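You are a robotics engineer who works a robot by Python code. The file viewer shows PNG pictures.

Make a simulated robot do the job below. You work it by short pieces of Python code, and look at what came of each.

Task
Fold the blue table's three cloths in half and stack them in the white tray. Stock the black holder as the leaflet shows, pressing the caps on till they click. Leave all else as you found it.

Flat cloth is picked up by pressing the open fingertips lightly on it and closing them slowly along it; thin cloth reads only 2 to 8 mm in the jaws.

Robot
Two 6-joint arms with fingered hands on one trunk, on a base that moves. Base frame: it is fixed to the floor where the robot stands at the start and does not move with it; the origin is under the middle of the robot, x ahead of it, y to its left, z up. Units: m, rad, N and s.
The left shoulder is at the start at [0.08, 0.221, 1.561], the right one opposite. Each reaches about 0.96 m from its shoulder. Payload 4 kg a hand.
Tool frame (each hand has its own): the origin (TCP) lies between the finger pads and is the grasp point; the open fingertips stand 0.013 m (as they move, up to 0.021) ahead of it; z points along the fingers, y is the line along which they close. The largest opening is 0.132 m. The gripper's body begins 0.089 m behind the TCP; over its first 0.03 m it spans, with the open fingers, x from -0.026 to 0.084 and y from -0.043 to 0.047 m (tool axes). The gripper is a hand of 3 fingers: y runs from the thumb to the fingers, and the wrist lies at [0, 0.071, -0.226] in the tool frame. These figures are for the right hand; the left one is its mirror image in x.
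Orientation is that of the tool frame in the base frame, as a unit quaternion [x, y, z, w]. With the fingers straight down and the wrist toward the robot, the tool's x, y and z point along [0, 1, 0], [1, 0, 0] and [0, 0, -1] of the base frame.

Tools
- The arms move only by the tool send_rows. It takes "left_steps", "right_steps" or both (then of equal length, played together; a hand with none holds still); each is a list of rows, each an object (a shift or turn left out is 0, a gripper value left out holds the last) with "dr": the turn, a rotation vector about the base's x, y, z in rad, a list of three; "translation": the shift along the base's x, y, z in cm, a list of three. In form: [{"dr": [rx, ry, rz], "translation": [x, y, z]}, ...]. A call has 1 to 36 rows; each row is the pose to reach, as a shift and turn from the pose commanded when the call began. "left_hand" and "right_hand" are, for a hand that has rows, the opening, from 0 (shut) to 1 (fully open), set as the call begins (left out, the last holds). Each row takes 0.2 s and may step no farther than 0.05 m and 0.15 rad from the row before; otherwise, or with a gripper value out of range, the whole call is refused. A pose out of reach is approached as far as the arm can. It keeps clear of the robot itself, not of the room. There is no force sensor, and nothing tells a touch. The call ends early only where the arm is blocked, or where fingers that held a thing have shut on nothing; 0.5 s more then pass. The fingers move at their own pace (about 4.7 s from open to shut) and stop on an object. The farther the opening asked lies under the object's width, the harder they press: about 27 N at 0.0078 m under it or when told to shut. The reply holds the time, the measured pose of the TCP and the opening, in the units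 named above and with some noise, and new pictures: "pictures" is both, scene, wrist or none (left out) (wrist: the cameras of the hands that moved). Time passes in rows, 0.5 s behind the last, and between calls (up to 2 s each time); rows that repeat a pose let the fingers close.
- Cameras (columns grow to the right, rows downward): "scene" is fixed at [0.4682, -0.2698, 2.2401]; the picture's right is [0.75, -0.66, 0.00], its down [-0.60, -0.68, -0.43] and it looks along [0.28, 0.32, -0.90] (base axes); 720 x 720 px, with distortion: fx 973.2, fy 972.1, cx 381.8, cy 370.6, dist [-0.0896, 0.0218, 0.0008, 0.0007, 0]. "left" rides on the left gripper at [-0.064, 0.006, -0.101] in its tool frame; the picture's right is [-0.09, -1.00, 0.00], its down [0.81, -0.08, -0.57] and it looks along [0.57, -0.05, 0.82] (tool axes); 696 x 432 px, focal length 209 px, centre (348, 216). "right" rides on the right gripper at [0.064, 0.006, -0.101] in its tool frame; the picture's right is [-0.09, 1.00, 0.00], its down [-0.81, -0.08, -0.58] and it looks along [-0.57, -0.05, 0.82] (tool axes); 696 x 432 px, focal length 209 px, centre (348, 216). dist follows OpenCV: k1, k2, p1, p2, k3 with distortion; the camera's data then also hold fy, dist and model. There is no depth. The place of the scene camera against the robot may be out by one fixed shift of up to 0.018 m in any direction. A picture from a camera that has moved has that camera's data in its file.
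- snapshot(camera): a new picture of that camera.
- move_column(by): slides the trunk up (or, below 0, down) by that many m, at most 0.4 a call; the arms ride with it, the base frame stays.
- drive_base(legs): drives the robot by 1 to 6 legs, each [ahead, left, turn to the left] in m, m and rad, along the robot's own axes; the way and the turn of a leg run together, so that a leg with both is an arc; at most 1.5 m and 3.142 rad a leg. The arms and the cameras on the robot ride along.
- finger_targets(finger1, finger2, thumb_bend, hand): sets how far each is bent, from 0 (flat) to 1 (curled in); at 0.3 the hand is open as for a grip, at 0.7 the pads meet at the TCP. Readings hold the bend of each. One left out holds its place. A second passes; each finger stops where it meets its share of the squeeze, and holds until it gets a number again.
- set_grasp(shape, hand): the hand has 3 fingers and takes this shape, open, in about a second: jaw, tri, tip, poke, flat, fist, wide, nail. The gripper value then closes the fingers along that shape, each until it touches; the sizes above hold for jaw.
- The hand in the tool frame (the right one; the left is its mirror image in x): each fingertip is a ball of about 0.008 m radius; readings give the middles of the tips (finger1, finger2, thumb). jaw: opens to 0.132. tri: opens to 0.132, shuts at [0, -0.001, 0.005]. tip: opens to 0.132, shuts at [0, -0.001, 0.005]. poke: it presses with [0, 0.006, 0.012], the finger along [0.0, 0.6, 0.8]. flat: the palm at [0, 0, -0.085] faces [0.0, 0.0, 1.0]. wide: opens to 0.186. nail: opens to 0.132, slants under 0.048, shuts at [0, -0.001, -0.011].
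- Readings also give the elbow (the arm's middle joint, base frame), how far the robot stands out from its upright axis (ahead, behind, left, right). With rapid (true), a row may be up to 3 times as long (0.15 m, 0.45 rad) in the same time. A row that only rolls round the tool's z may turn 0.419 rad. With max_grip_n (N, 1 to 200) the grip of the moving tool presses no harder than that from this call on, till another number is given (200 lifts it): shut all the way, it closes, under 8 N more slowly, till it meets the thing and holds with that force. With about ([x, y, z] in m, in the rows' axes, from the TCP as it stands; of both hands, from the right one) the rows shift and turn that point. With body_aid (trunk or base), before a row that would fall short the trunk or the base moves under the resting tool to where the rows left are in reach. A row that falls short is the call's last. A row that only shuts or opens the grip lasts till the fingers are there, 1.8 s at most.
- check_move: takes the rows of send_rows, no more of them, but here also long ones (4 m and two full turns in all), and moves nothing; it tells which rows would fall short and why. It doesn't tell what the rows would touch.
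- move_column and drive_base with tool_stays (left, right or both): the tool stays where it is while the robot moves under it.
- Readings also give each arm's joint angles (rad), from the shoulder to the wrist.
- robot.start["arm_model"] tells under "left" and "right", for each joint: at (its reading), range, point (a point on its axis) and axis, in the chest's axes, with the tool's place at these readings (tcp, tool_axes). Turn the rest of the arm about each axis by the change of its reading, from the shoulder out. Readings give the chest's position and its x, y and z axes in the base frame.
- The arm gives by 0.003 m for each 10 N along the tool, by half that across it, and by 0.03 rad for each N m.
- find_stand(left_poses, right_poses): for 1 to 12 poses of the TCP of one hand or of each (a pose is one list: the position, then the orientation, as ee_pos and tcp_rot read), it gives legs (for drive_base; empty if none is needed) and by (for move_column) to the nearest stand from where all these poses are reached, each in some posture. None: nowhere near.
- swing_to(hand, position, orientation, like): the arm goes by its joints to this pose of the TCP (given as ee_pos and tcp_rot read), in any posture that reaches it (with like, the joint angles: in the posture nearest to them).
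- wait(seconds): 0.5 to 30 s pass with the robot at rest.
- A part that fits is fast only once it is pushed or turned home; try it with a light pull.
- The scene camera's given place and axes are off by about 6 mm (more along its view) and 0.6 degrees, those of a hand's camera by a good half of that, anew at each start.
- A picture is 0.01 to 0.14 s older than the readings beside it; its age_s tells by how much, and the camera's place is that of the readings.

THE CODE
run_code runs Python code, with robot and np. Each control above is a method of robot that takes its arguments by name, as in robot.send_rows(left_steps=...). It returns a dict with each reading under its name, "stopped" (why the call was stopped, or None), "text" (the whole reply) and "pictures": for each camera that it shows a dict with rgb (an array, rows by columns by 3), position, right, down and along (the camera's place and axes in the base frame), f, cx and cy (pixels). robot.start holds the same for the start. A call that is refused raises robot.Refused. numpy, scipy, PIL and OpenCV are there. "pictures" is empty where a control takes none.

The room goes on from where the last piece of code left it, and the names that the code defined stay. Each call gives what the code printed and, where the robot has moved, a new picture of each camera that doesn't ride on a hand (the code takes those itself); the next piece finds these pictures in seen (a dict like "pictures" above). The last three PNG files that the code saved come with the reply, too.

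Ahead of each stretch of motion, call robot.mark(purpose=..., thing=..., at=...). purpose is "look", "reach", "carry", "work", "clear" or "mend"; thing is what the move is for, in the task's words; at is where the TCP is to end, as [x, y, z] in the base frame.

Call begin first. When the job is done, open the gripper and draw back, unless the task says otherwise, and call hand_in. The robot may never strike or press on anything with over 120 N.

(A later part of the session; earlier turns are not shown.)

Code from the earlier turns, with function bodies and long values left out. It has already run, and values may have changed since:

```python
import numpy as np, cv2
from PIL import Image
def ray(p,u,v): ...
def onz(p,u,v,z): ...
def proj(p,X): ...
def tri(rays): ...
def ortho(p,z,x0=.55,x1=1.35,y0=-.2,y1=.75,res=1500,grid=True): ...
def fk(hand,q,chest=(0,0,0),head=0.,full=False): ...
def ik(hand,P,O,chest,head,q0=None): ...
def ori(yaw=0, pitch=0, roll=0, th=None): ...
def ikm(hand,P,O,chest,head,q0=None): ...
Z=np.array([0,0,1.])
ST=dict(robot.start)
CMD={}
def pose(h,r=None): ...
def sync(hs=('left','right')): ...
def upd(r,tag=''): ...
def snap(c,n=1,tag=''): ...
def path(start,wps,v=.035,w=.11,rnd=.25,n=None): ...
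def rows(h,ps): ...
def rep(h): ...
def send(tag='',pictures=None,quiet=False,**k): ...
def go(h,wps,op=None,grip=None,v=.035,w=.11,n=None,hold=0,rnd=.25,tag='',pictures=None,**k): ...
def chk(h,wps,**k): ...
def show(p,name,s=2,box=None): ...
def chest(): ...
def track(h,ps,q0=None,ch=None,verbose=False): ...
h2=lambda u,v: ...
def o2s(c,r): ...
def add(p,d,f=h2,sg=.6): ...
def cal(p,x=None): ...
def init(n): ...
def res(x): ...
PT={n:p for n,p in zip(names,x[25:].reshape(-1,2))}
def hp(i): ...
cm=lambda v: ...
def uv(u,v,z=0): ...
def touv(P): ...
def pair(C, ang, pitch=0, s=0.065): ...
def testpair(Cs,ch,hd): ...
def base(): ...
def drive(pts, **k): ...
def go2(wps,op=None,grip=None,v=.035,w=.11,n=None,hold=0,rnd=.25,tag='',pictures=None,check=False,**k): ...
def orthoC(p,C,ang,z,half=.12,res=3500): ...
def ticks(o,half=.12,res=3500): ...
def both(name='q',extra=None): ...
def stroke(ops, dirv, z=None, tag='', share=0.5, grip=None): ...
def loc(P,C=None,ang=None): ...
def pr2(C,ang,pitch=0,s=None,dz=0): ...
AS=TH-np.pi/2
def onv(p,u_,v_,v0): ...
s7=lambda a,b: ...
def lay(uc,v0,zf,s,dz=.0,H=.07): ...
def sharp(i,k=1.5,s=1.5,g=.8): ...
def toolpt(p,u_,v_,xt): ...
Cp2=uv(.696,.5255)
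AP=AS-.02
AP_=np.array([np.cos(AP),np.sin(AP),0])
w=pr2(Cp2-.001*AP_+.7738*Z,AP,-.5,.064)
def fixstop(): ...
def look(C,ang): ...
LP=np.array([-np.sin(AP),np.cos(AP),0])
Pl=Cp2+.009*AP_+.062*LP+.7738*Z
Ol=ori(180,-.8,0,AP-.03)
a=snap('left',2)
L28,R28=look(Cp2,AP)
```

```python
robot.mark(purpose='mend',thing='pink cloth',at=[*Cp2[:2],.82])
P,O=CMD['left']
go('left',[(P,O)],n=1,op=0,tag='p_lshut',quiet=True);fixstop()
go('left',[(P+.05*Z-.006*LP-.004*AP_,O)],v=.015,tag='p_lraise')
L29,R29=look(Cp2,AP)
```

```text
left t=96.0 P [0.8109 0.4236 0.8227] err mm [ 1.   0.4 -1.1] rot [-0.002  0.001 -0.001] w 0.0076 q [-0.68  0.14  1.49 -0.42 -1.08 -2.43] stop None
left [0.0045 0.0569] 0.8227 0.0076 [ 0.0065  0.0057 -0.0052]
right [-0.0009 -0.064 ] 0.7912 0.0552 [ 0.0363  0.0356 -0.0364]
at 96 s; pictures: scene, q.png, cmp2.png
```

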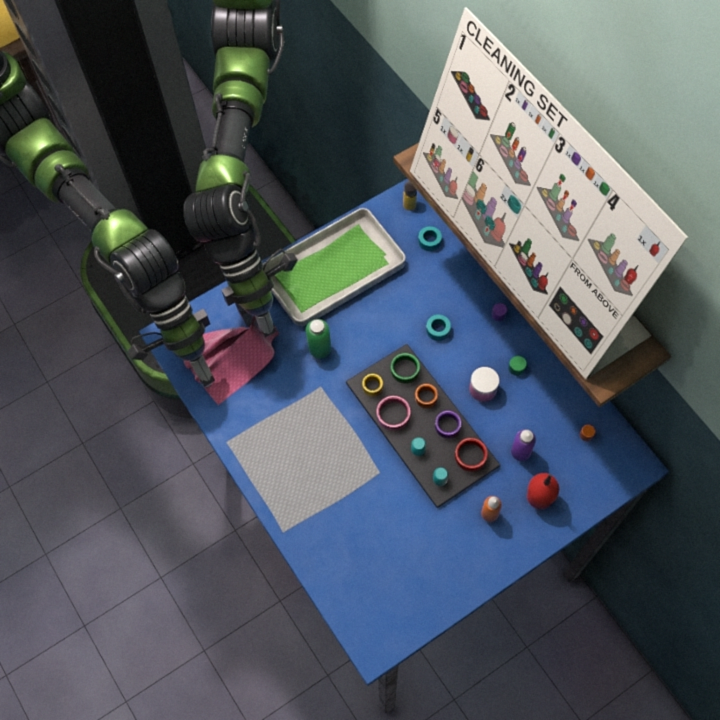

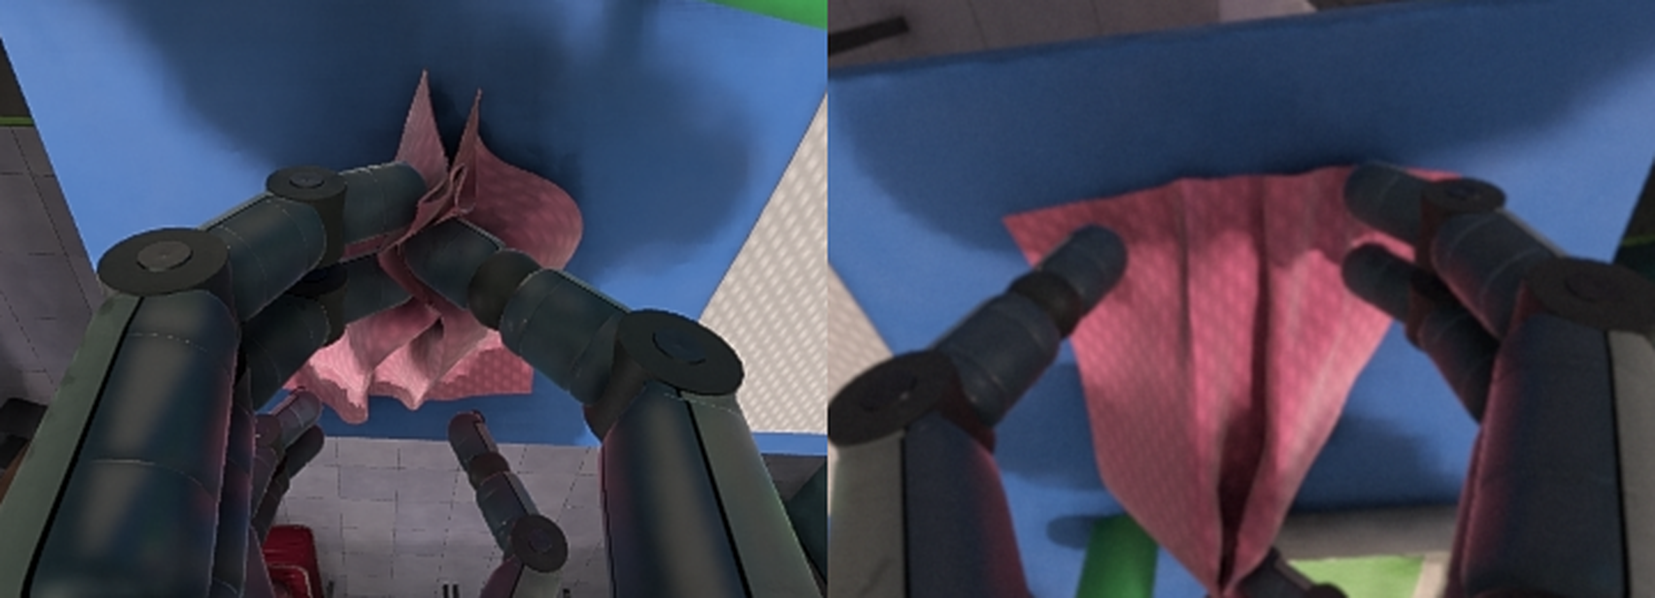

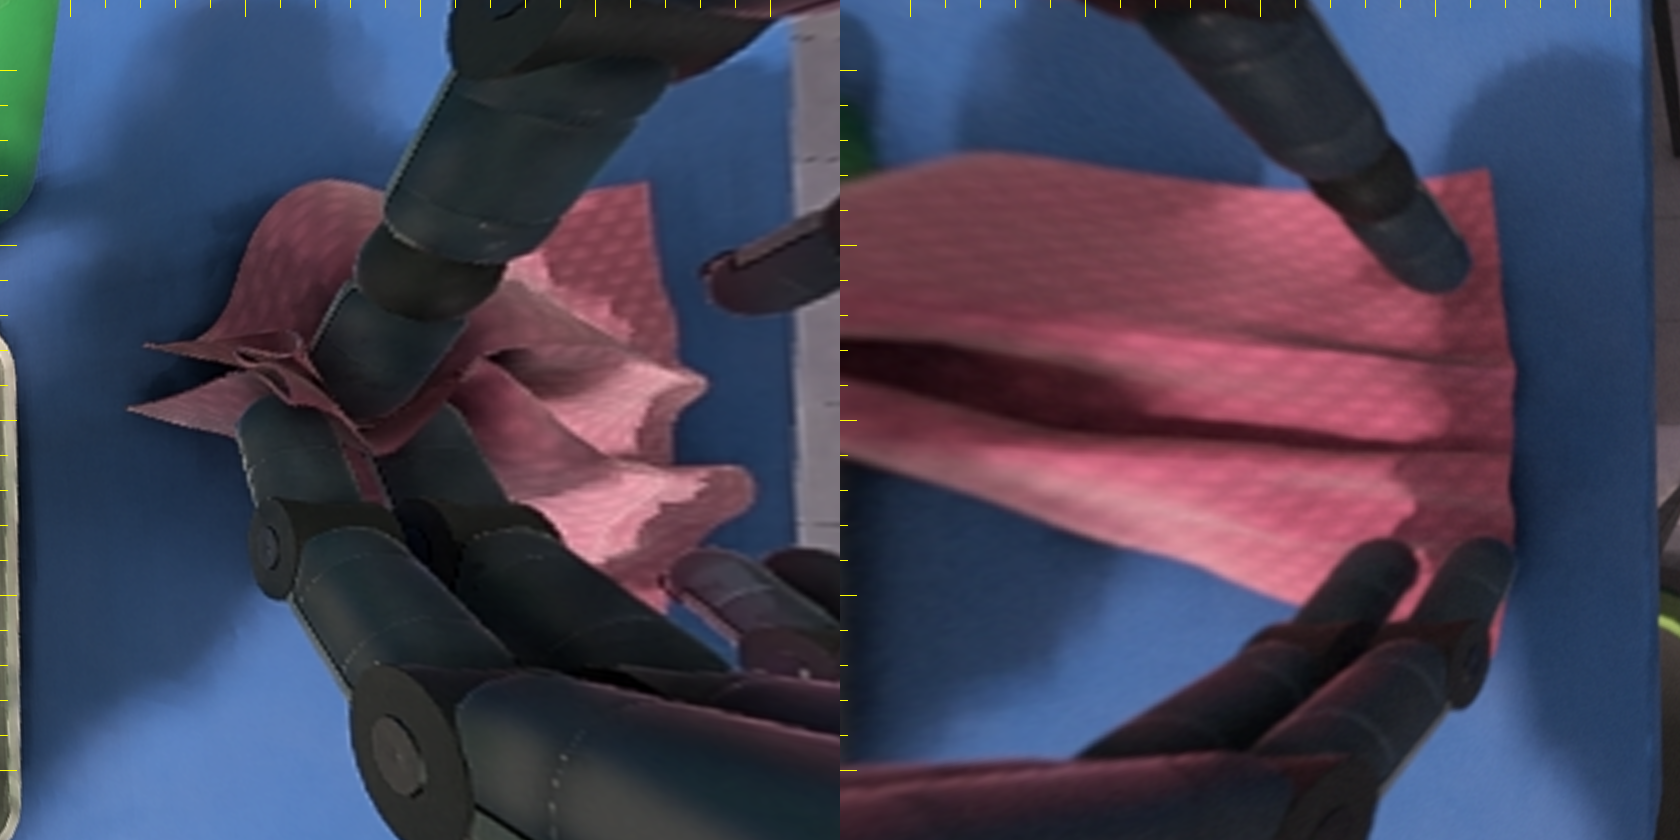

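```python
sync(['right'])
def pl_(a,l,z): return Cp2+a*AP_+l*LP+z*Z
Or=ori(180,-.4,0,AP);Ol=ori(180,-.5,0,AP)
PLn=CMD['left'][0]
r=go2([{'left':(PLn,CMD['left'][1]),'right':(pl_(-.003,-.048,.786),Or)},{'left':(PLn-.006*Z,Ol),'right':(pl_(-.003,-.048,.7745),Or)}],n=5,tag='p_rpin',op=None) if False else None
psr=path(CMD['right'],[(pl_(-.003,-.048,.787),Or),(pl_(-.003,-.048,.7745),Or)],n=5)
psl=path(CMD['left'],[(PLn-.006*Z,Ol)],n=5)
send('p_rpin',left=psl,right=psr,right_hand=.465)
go2([{'left':(pl_(.003,.058,.80),Ol),'right':(pl_(-.002,-.056,.7745),Or)}],n=4,tag='p_low1')
L30,R30=look(Cp2,AP)
```

```text
left t=97.6 P [0.8106 0.424  0.8173] err mm [ 0.7  0.8 -0.5] rot [-0.003 -0.001 -0.003] w 0.0076 q [-0.69  0.14  1.47 -0.46 -1.08 -2.39] stop None
right t=97.6 P [0.7081 0.4459 0.7751] err mm [-0.  -0.   0.6] rot [-0.001  0.001  0.003] w 0.0612 q [-0.18 -0.13  1.66 -0.18 -0.85 -2.85] stop None
left t=99.4 P [0.813  0.4254 0.7998] err mm [ 0.8  0.5 -0.2] rot [-0.003 -0.001 -0.003] w 0.0076 q [-0.69  0.14  1.43 -0.47 -1.04 -2.36] stop None
right t=99.4 P [0.7002 0.4464 0.7747] err mm [0.1 0.3 0.2] rot [0.001 0.    0.001] w 0.0612 q [-0.16 -0.13  1.66 -0.17 -0.85 -2.88] stop None
left [0.0024 0.0587] 0.7998 0.0076 [ 0.0065  0.0057 -0.0052]
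right [-0.0023 -0.0559] 0.7747 0.0612 [ 0.0382  0.0395 -0.0399]
at 100 s; pictures: scene, q.png, cmp2.png
```

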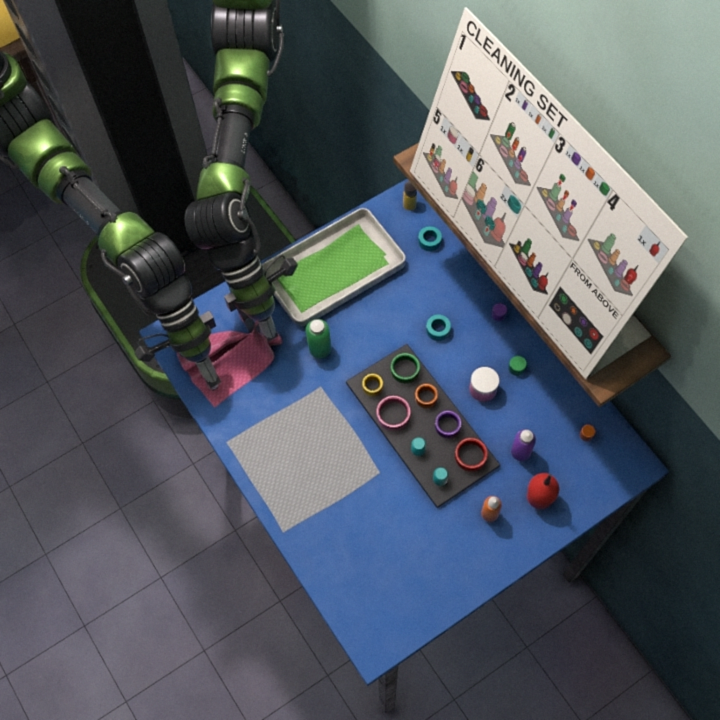

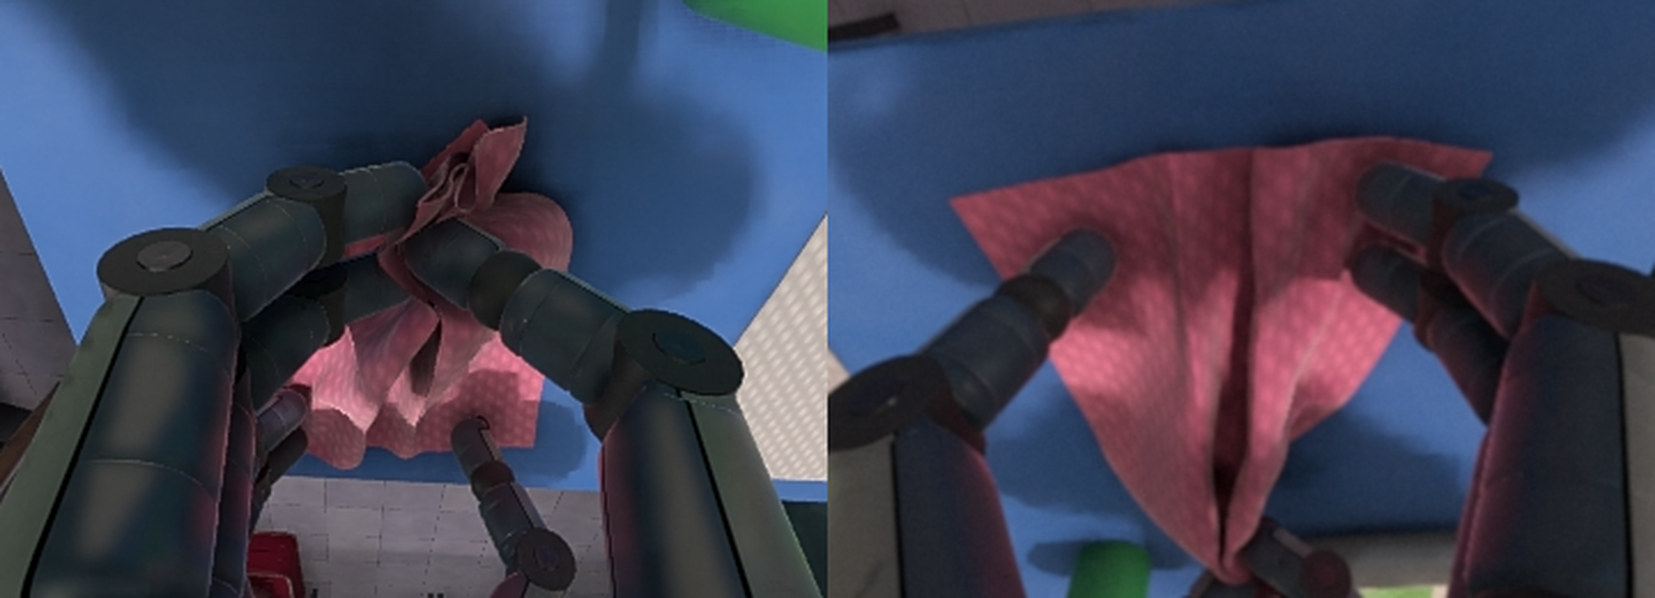

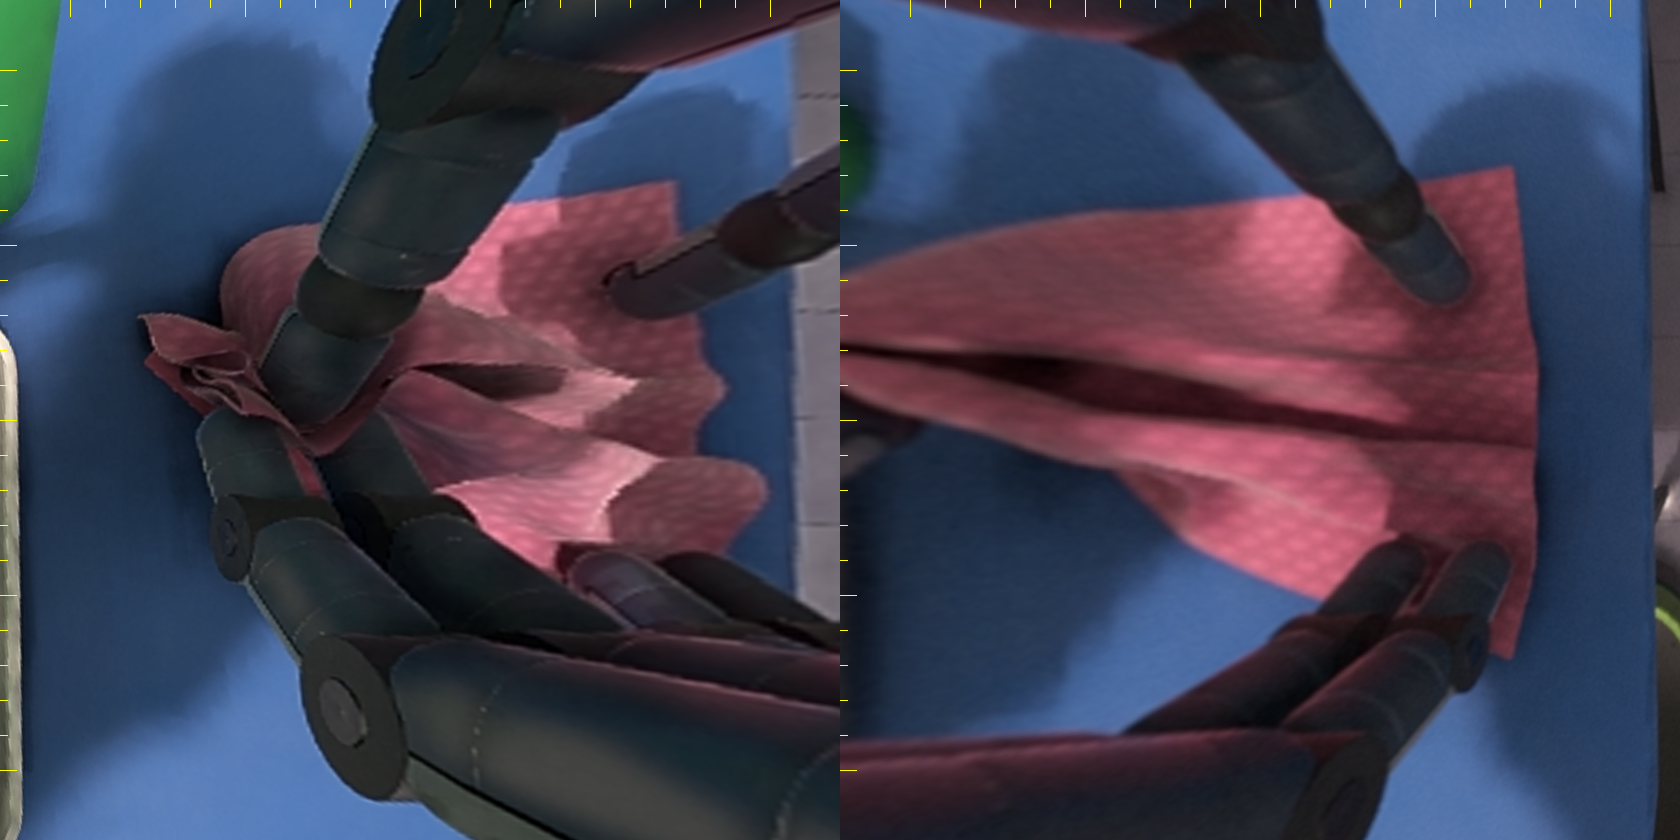

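```python
go2([{'left':(pl_(.012,.058,.795),Ol),'right':(pl_(.008,-.057,.7745),Or)},{'left':(pl_(.05,.058,.797),Ol),'right':(pl_(.043,-.058,.7745),Or)}],v=.009,tag='p_sweep')
L31,R31=look(Cp2,AP);show(snap('scene',4),'s',6,(150,290,330,440))
```

```text
left t=101.7 P [0.806  0.3794 0.7972] err mm [0.5 1.  0.2] rot [-0.003 -0.001 -0.003] w 0.0076 q [-0.63  0.25  1.27 -0.44 -0.97 -2.4 ] stop None
right t=101.7 P [0.6919 0.4027 0.7749] err mm [0.2 0.9 0.4] rot [-0.001  0.001  0.003] w 0.0612 q [-0.13 -0.02  1.54 -0.14 -0.84 -2.92] stop None
left [0.0489 0.0584] 0.7972 0.0076 [ 0.0065  0.0057 -0.0052]
right [ 0.0421 -0.0579] 0.7749 0.0612 [ 0.0389  0.0395 -0.0399]
at 102 s; pictures: scene, q.png, cmp2.png, s.png
```

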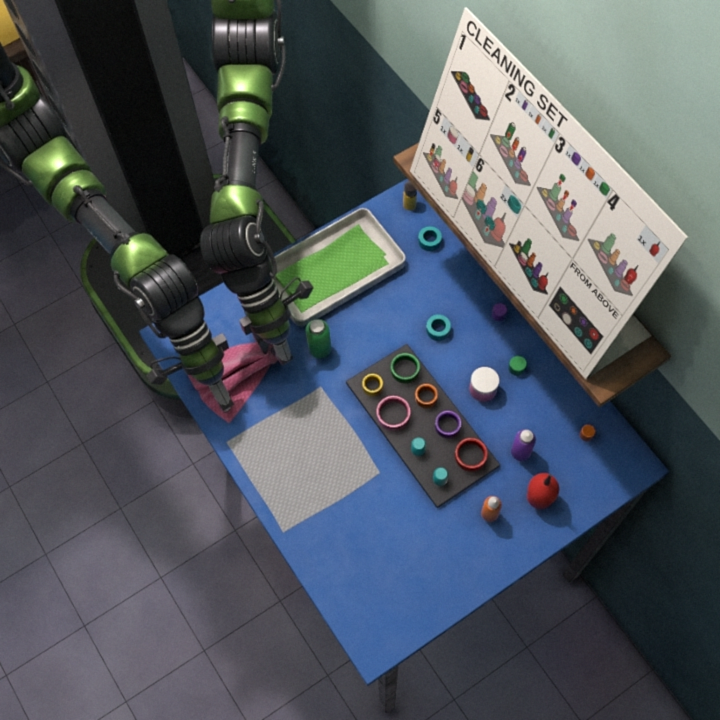

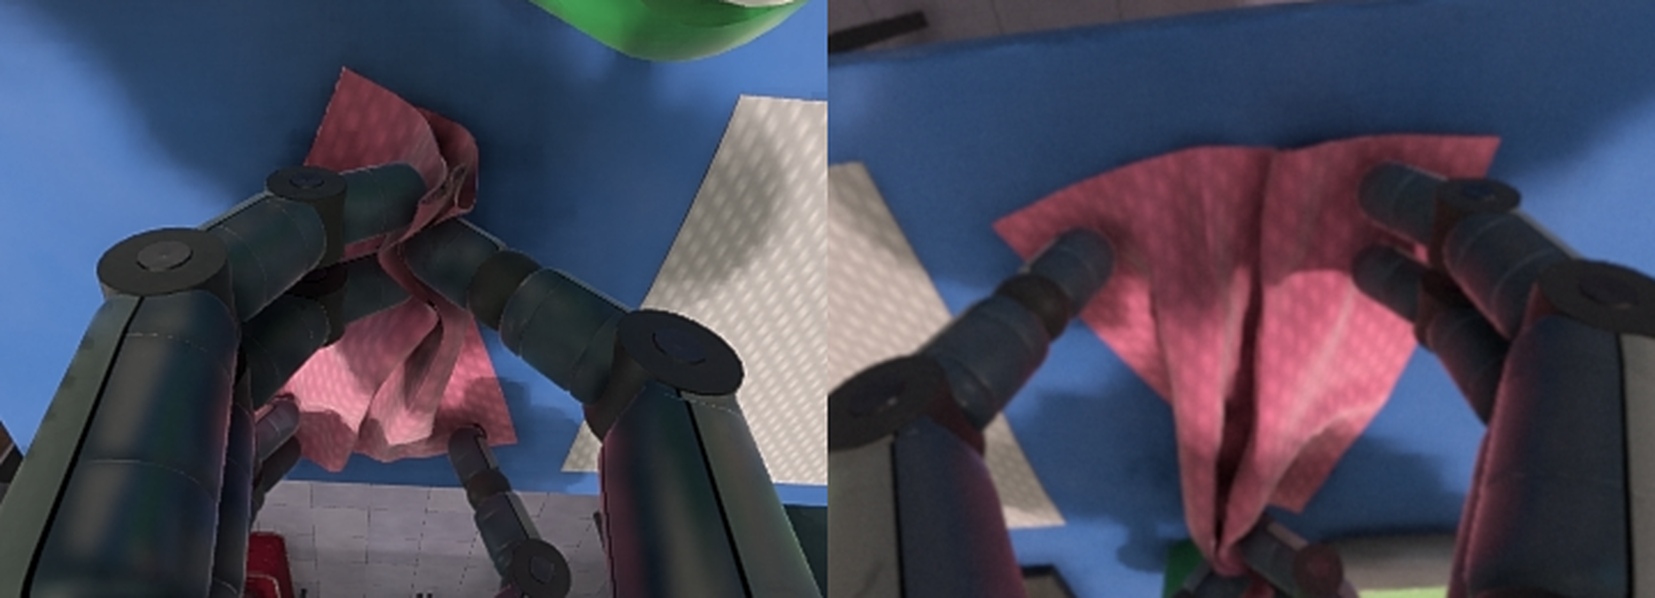

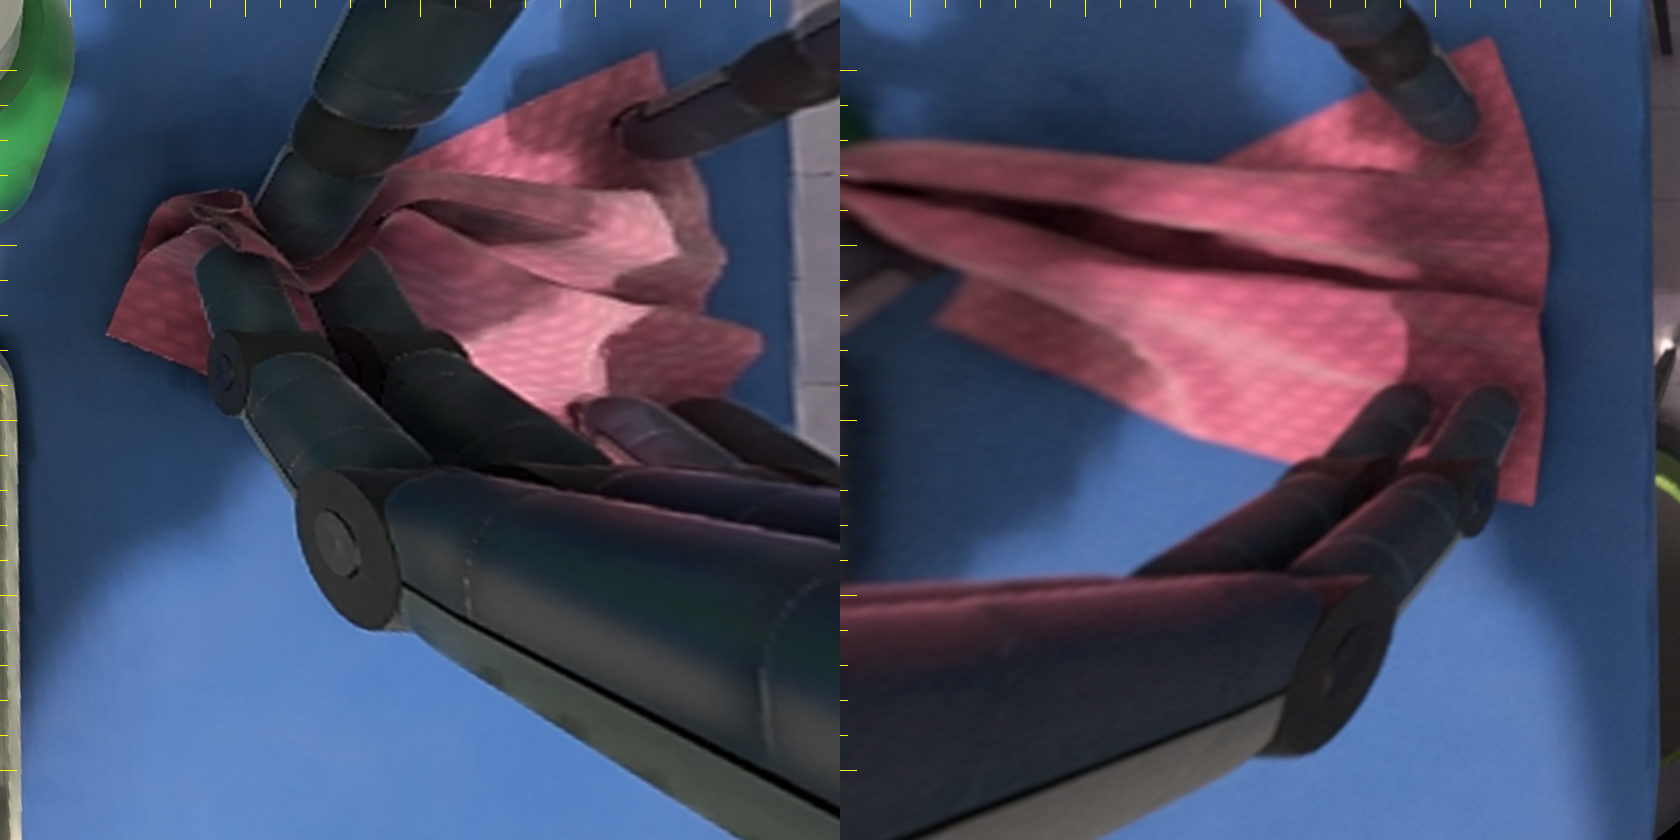

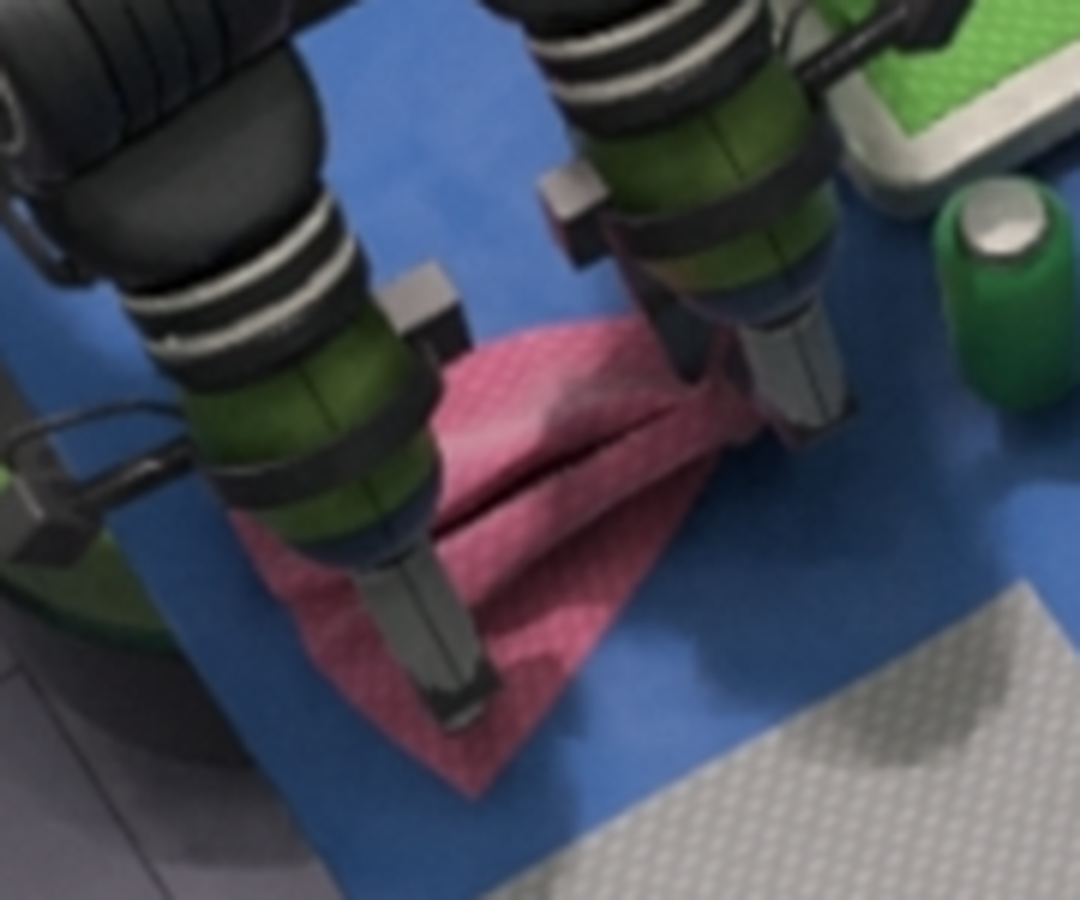

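```python
go('left',[(pl_(.062,.062,.776),Ol)],n=4,tag='p_down')
a=snap('left',2)
Od=ori(180,2.5,0,AP)
psl=path(CMD['left'],[(pl_(.036,.062,.7752),ori(180,1,0,AP))],n=9);psr=path(CMD['right'],[(pl_(.025,-.06,.7762),Od)],n=9)
send('p_spread',left=psl,right=psr,left_hand=.42)
L32,R32=look(Cp2,AP);show(snap('scene',4),'s',6,(150,290,330,440))
```

```text
left t=103.3 P [0.8077 0.3665 0.7759] err mm [-0.   0.6 -0.1] rot [-0.003 -0.001 -0.003] w 0.0076 q [-0.61  0.29  1.15 -0.46 -0.89 -2.38] stop None
left t=105.5 P [0.8115 0.3922 0.7755] err mm [0.  0.5 0.3] rot [ 0.003  0.    -0.001] w 0.0552 q [-0.65  0.21  1.26 -0.49 -0.91 -2.34] stop None
right t=105.5 P [0.6921 0.4198 0.7768] err mm [-0.2 -0.1  0.6] rot [0.006 0.001 0.003] w 0.0612 q [-0.14 -0.09  1.61 -0.16 -0.8  -2.9 ] stop None
left [0.0355 0.062 ] 0.7755 0.0552 [ 0.0358  0.036  -0.0375]
right [ 0.0252 -0.0601] 0.7768 0.0612 [ 0.0389  0.0395 -0.04  ]
at 106 s; pictures: scene, q.png, cmp2.png, s.png
```

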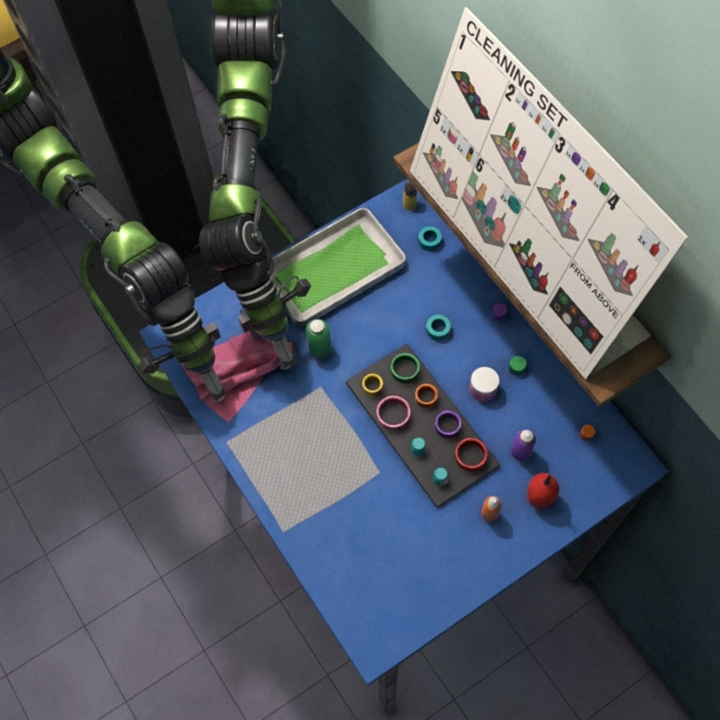

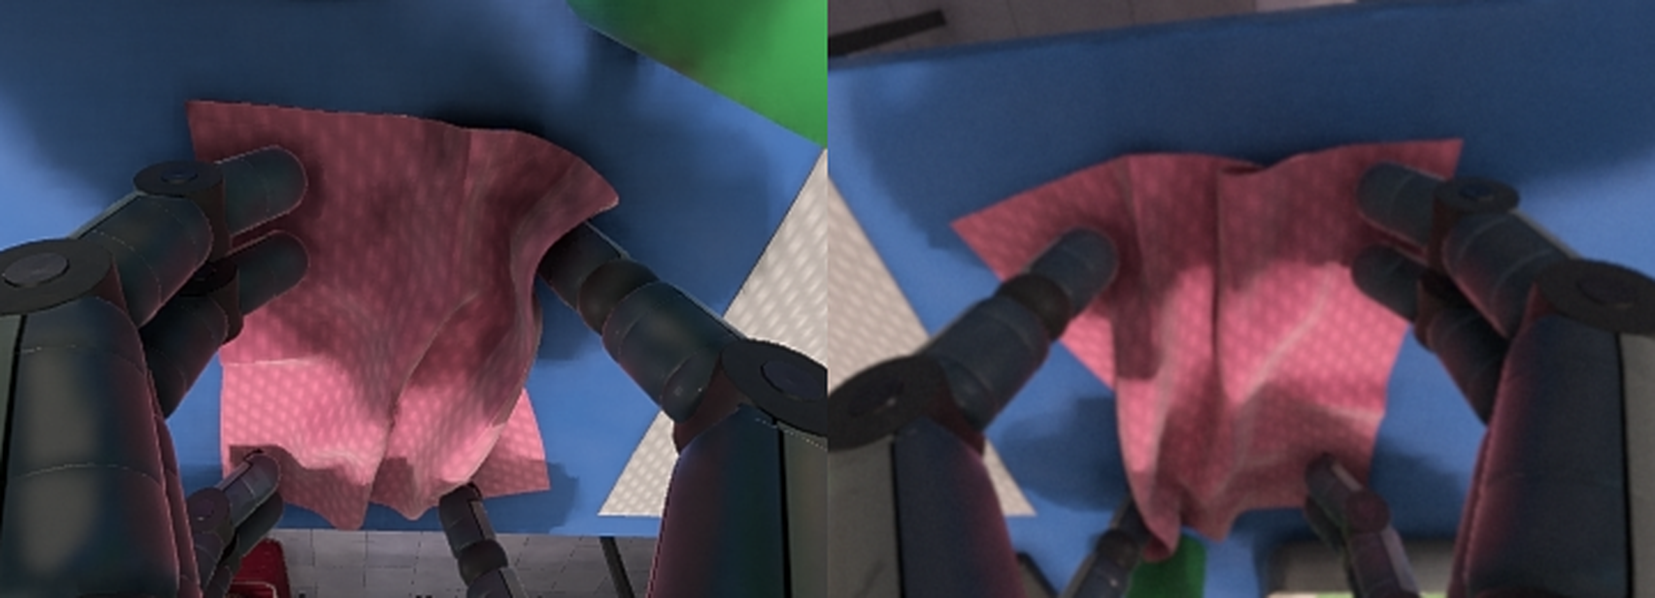

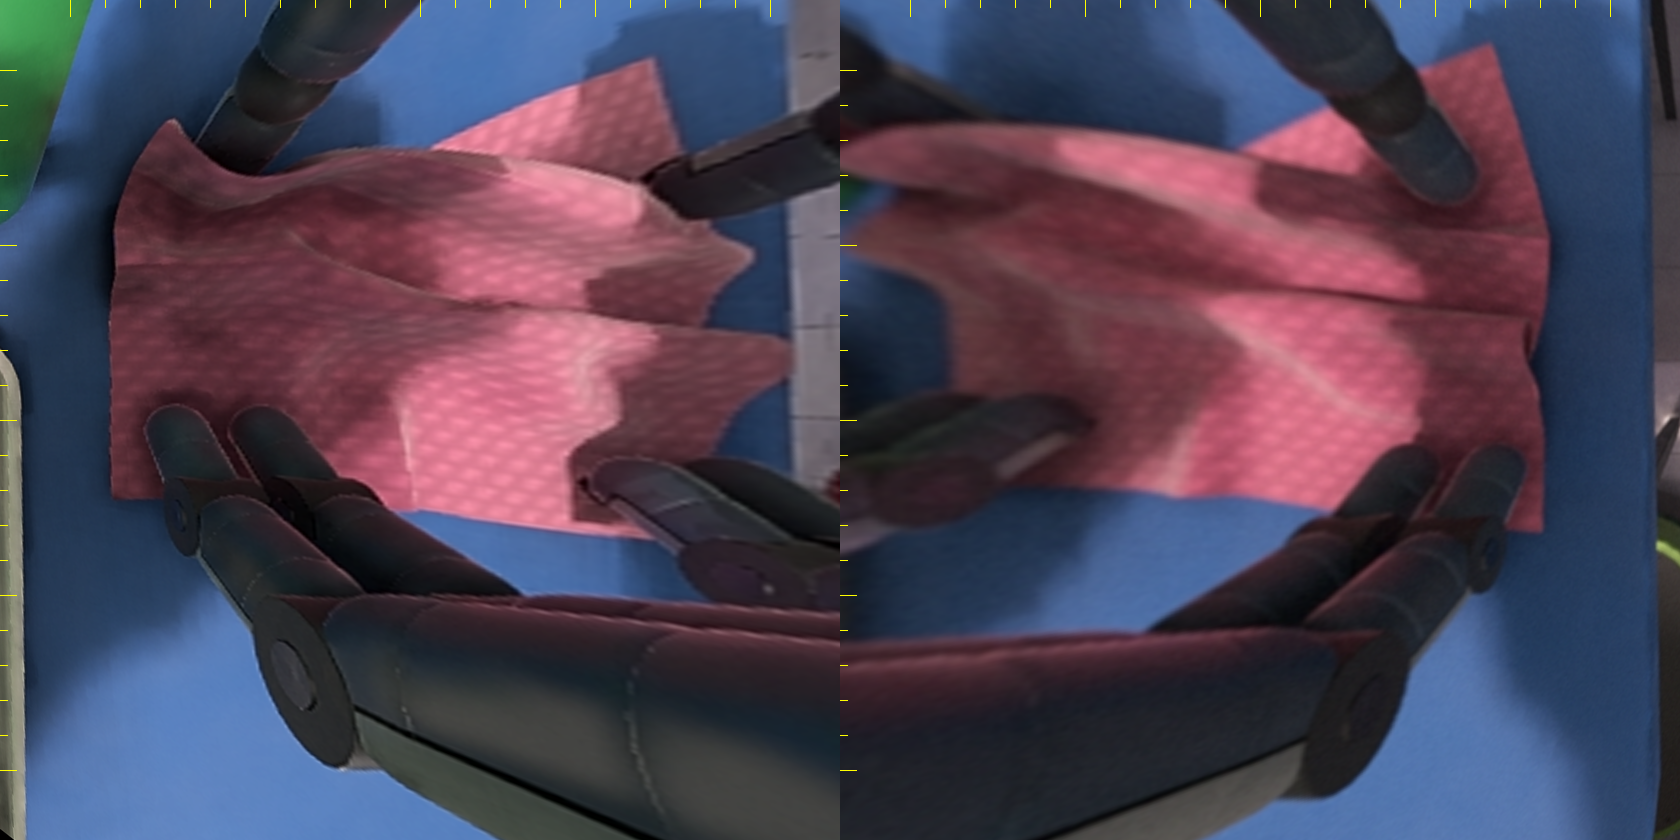

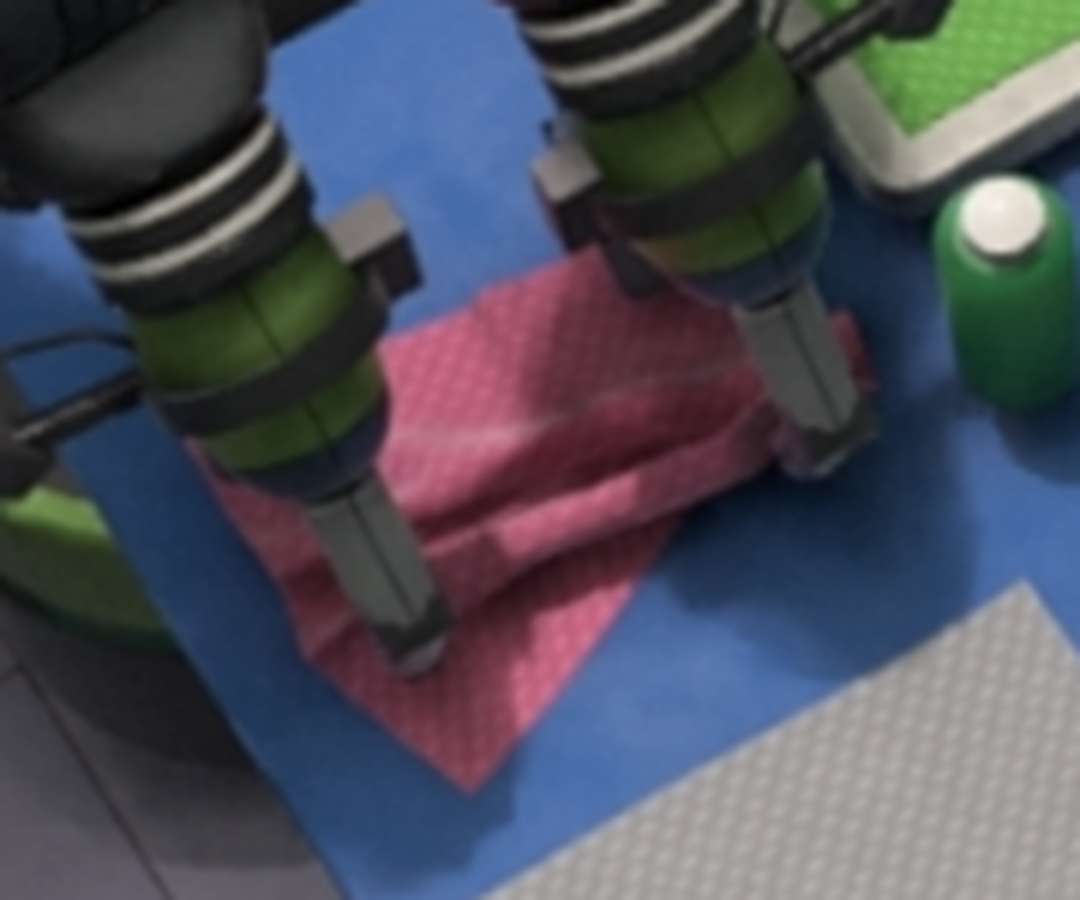

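```python
L32=snap('left',6);R32=snap('right',12);S5=snap('scene',12)
show(sharp(L32['rgb'],.3,1.5,.6),'l',6,(240,120,470,290))
show(sharp(R32['rgb'],1.2,1.5,.6),'r',9,(260,250,420,380))
show(sharp(S5['rgb'],1,1.2,.7),'s',14,(235,310,315,390))
```

```text
at 106 s; pictures: l.png, r.png, s.png
```

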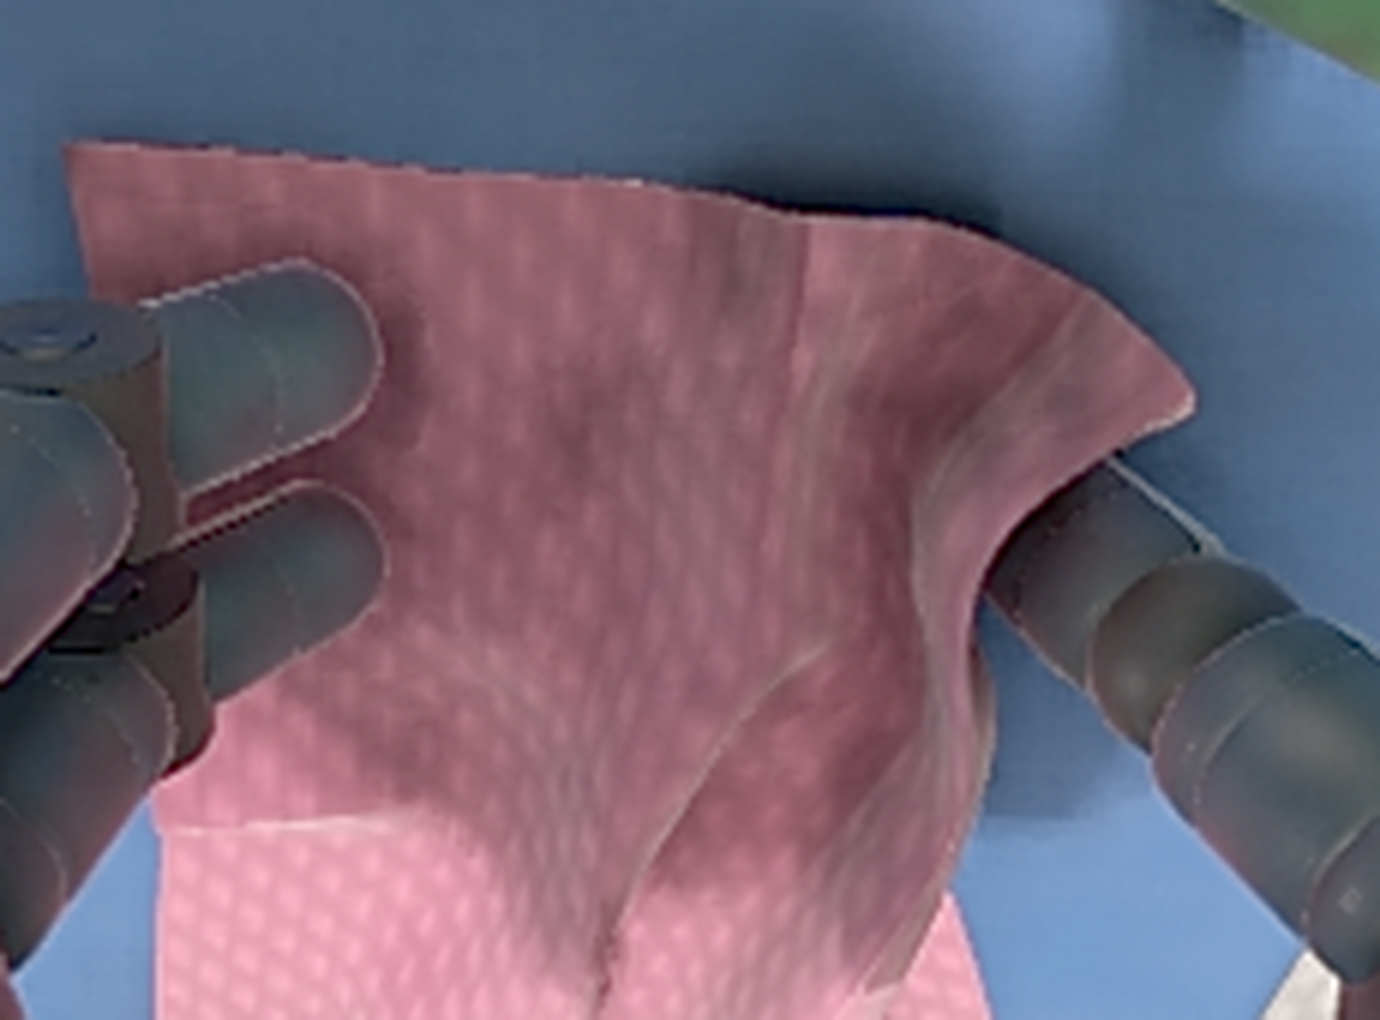

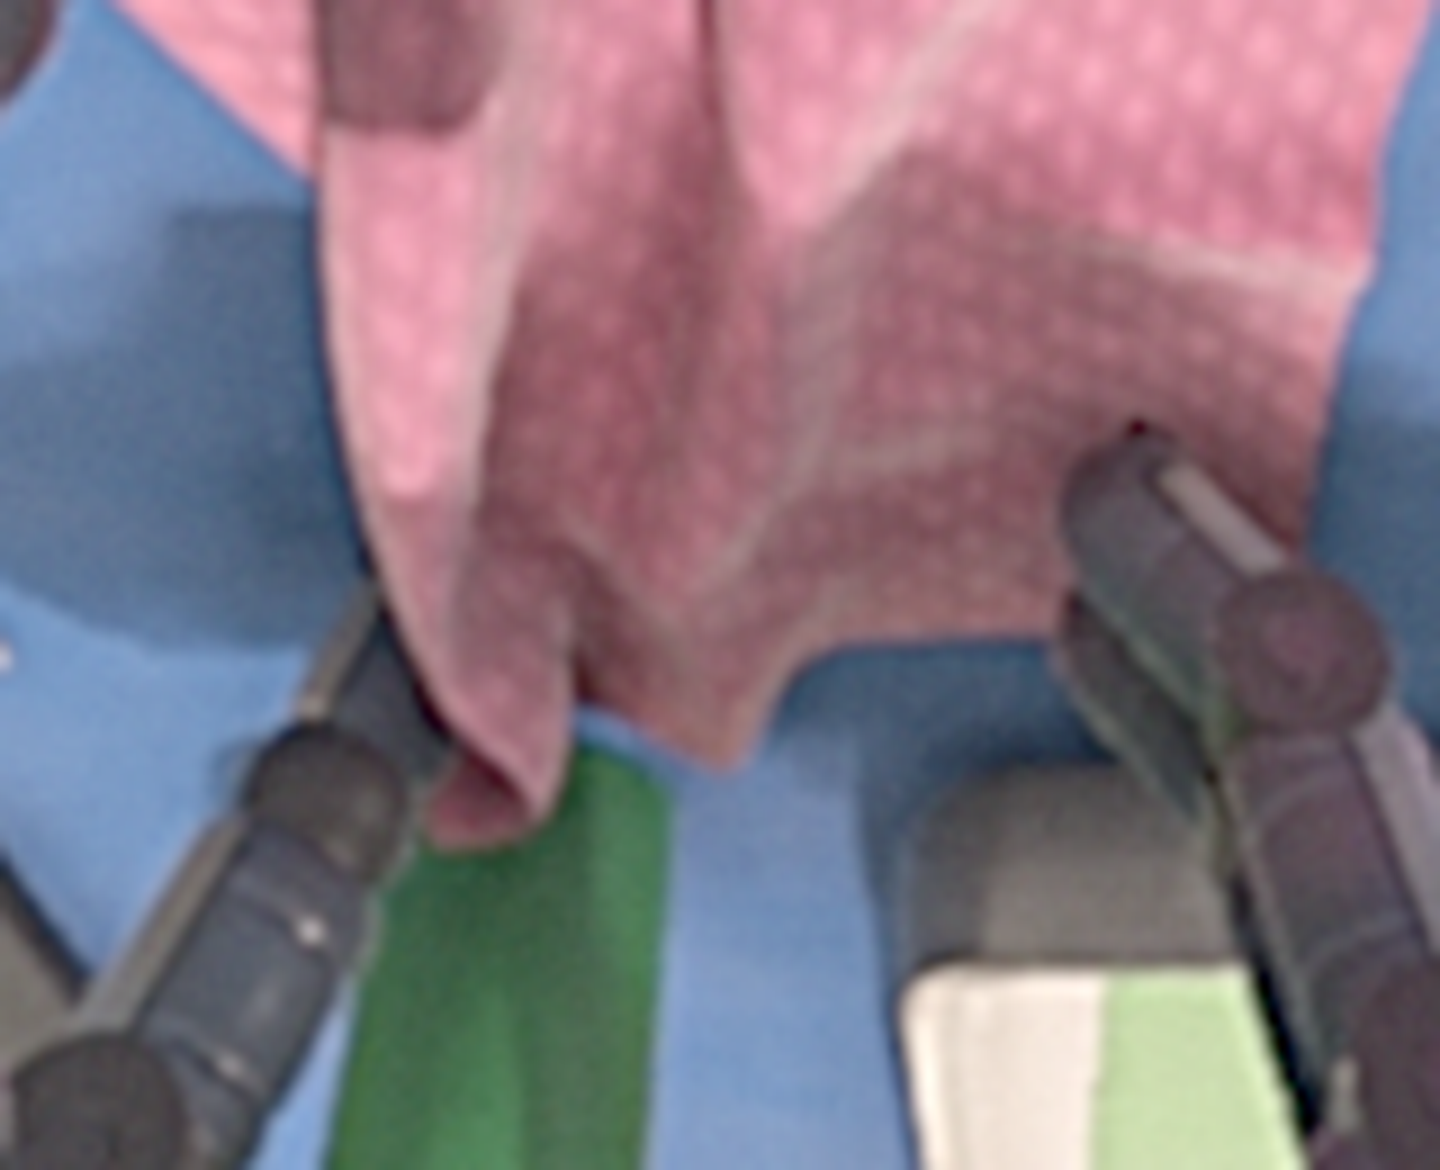

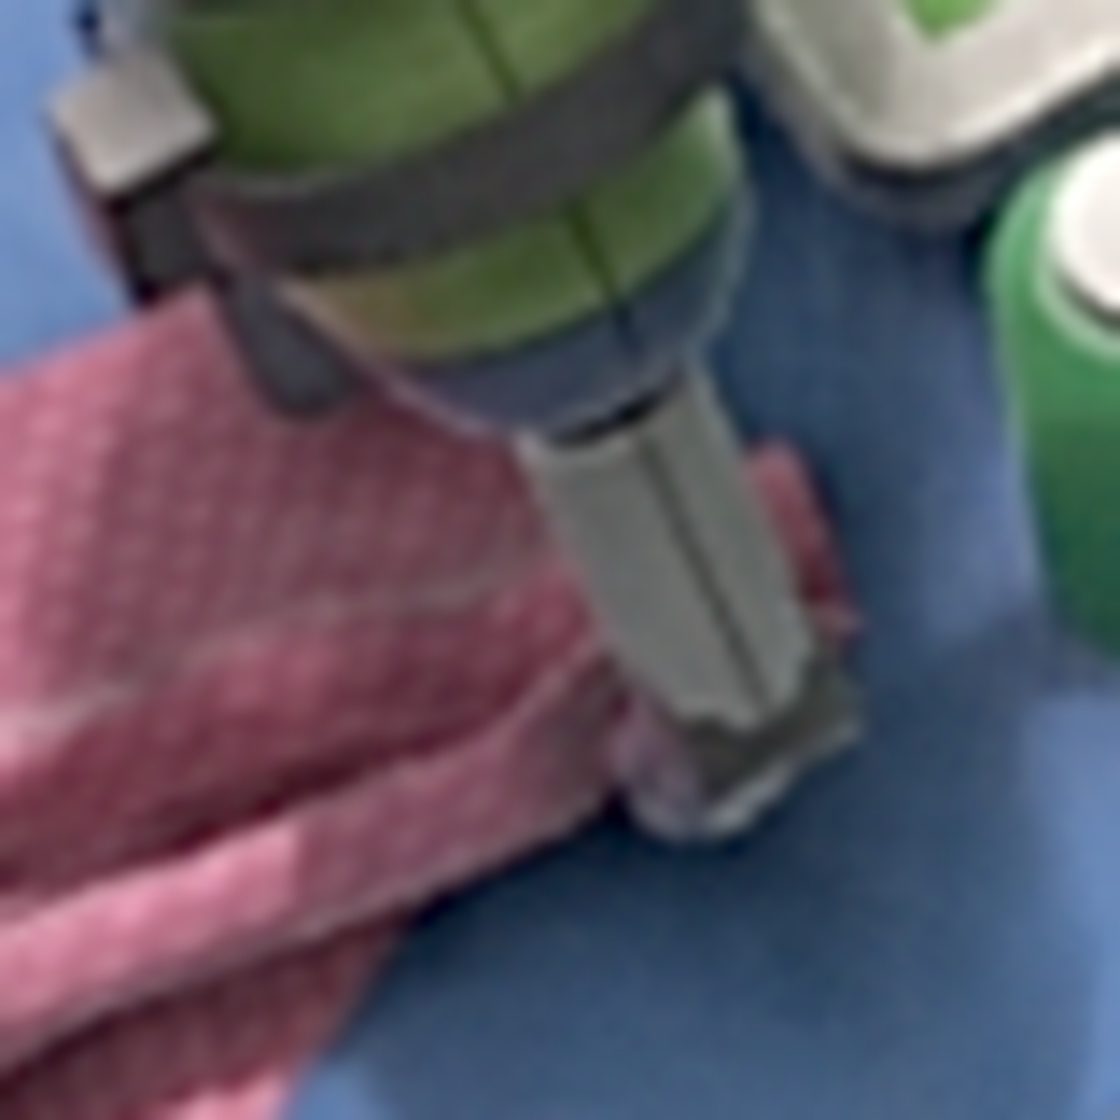

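```python
robot.mark(purpose='reach',thing='grey cloth',at=[*uv(.694,.302)[:2],.775])
sync()
Cy=np.r_[np.mean([PT['g'+k] for k in('FL','FR','NL','NR')],0),0];print(touv(Cy))
AY=AS-.024
for b_ in((.76,.975,1.4312),(.74,.965,1.4312),(.76,.965,1.40)):
    testpair([(uv(.694,.302,.775),AY,0),(uv(.694,.302,.89),AY,0),(uv(.694,.56,.89),AS,5)],uv(*b_),AS)
W=[{h:(CMD[h][0]+.03*Z+.006*AP_,CMD[h][1]) for h in CMD},pr2(uv(.725,.40,.85),AY,0,.066)]
go2(W,op=.36,check=True,tag='to_gray')
```

```text
[0.6935 0.3016]
[0.76 0.97] 1.4312 0.000/0.39 0.000/0.18 | 0.000/0.31 0.000/0.09 | 0.000/0.60 0.000/0.24 |
[0.74 0.96] 1.4312 0.000/0.44 0.000/0.24 | 0.000/0.27 0.000/0.13 | 0.000/0.56 0.000/0.33 |
[0.76 0.96] 1.4 0.000/0.43 0.000/0.14 | 0.000/0.28 0.000/0.08 | 0.000/0.52 0.000/0.23 |
left t=107.0 P [0.8202 0.3519 0.8231] err mm [-13.7  53.5 -26.9] rot [-0.014  0.003  0.001] w 0.0468 q [-0.57  0.26  1.33 -0.41 -0.99 -2.49] stop stopped in row 4 (left hand): the held thing left the tool; the commanded pose is now the measured one
right t=107.0 P [0.696  0.3754 0.8237] err mm [ -7.3  57.7 -26.3] rot [-0.03   0.    -0.001] w 0.048 q [-0.14  0.02  1.63 -0.15 -0.94 -2.91] stop stopped in row 4 (left hand): the held thing left the tool; the commanded pose is now the measured one
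  !! stopped in row 4 (left hand): the held thing left the tool; the commanded pose is now the measured one ["left joints allow a turn about the tool's z of: [0.349, -0.698]", "right joints allow a turn about the tool's z of: [0.698, 0.0]"]
at 107 s; pictures: scene
```

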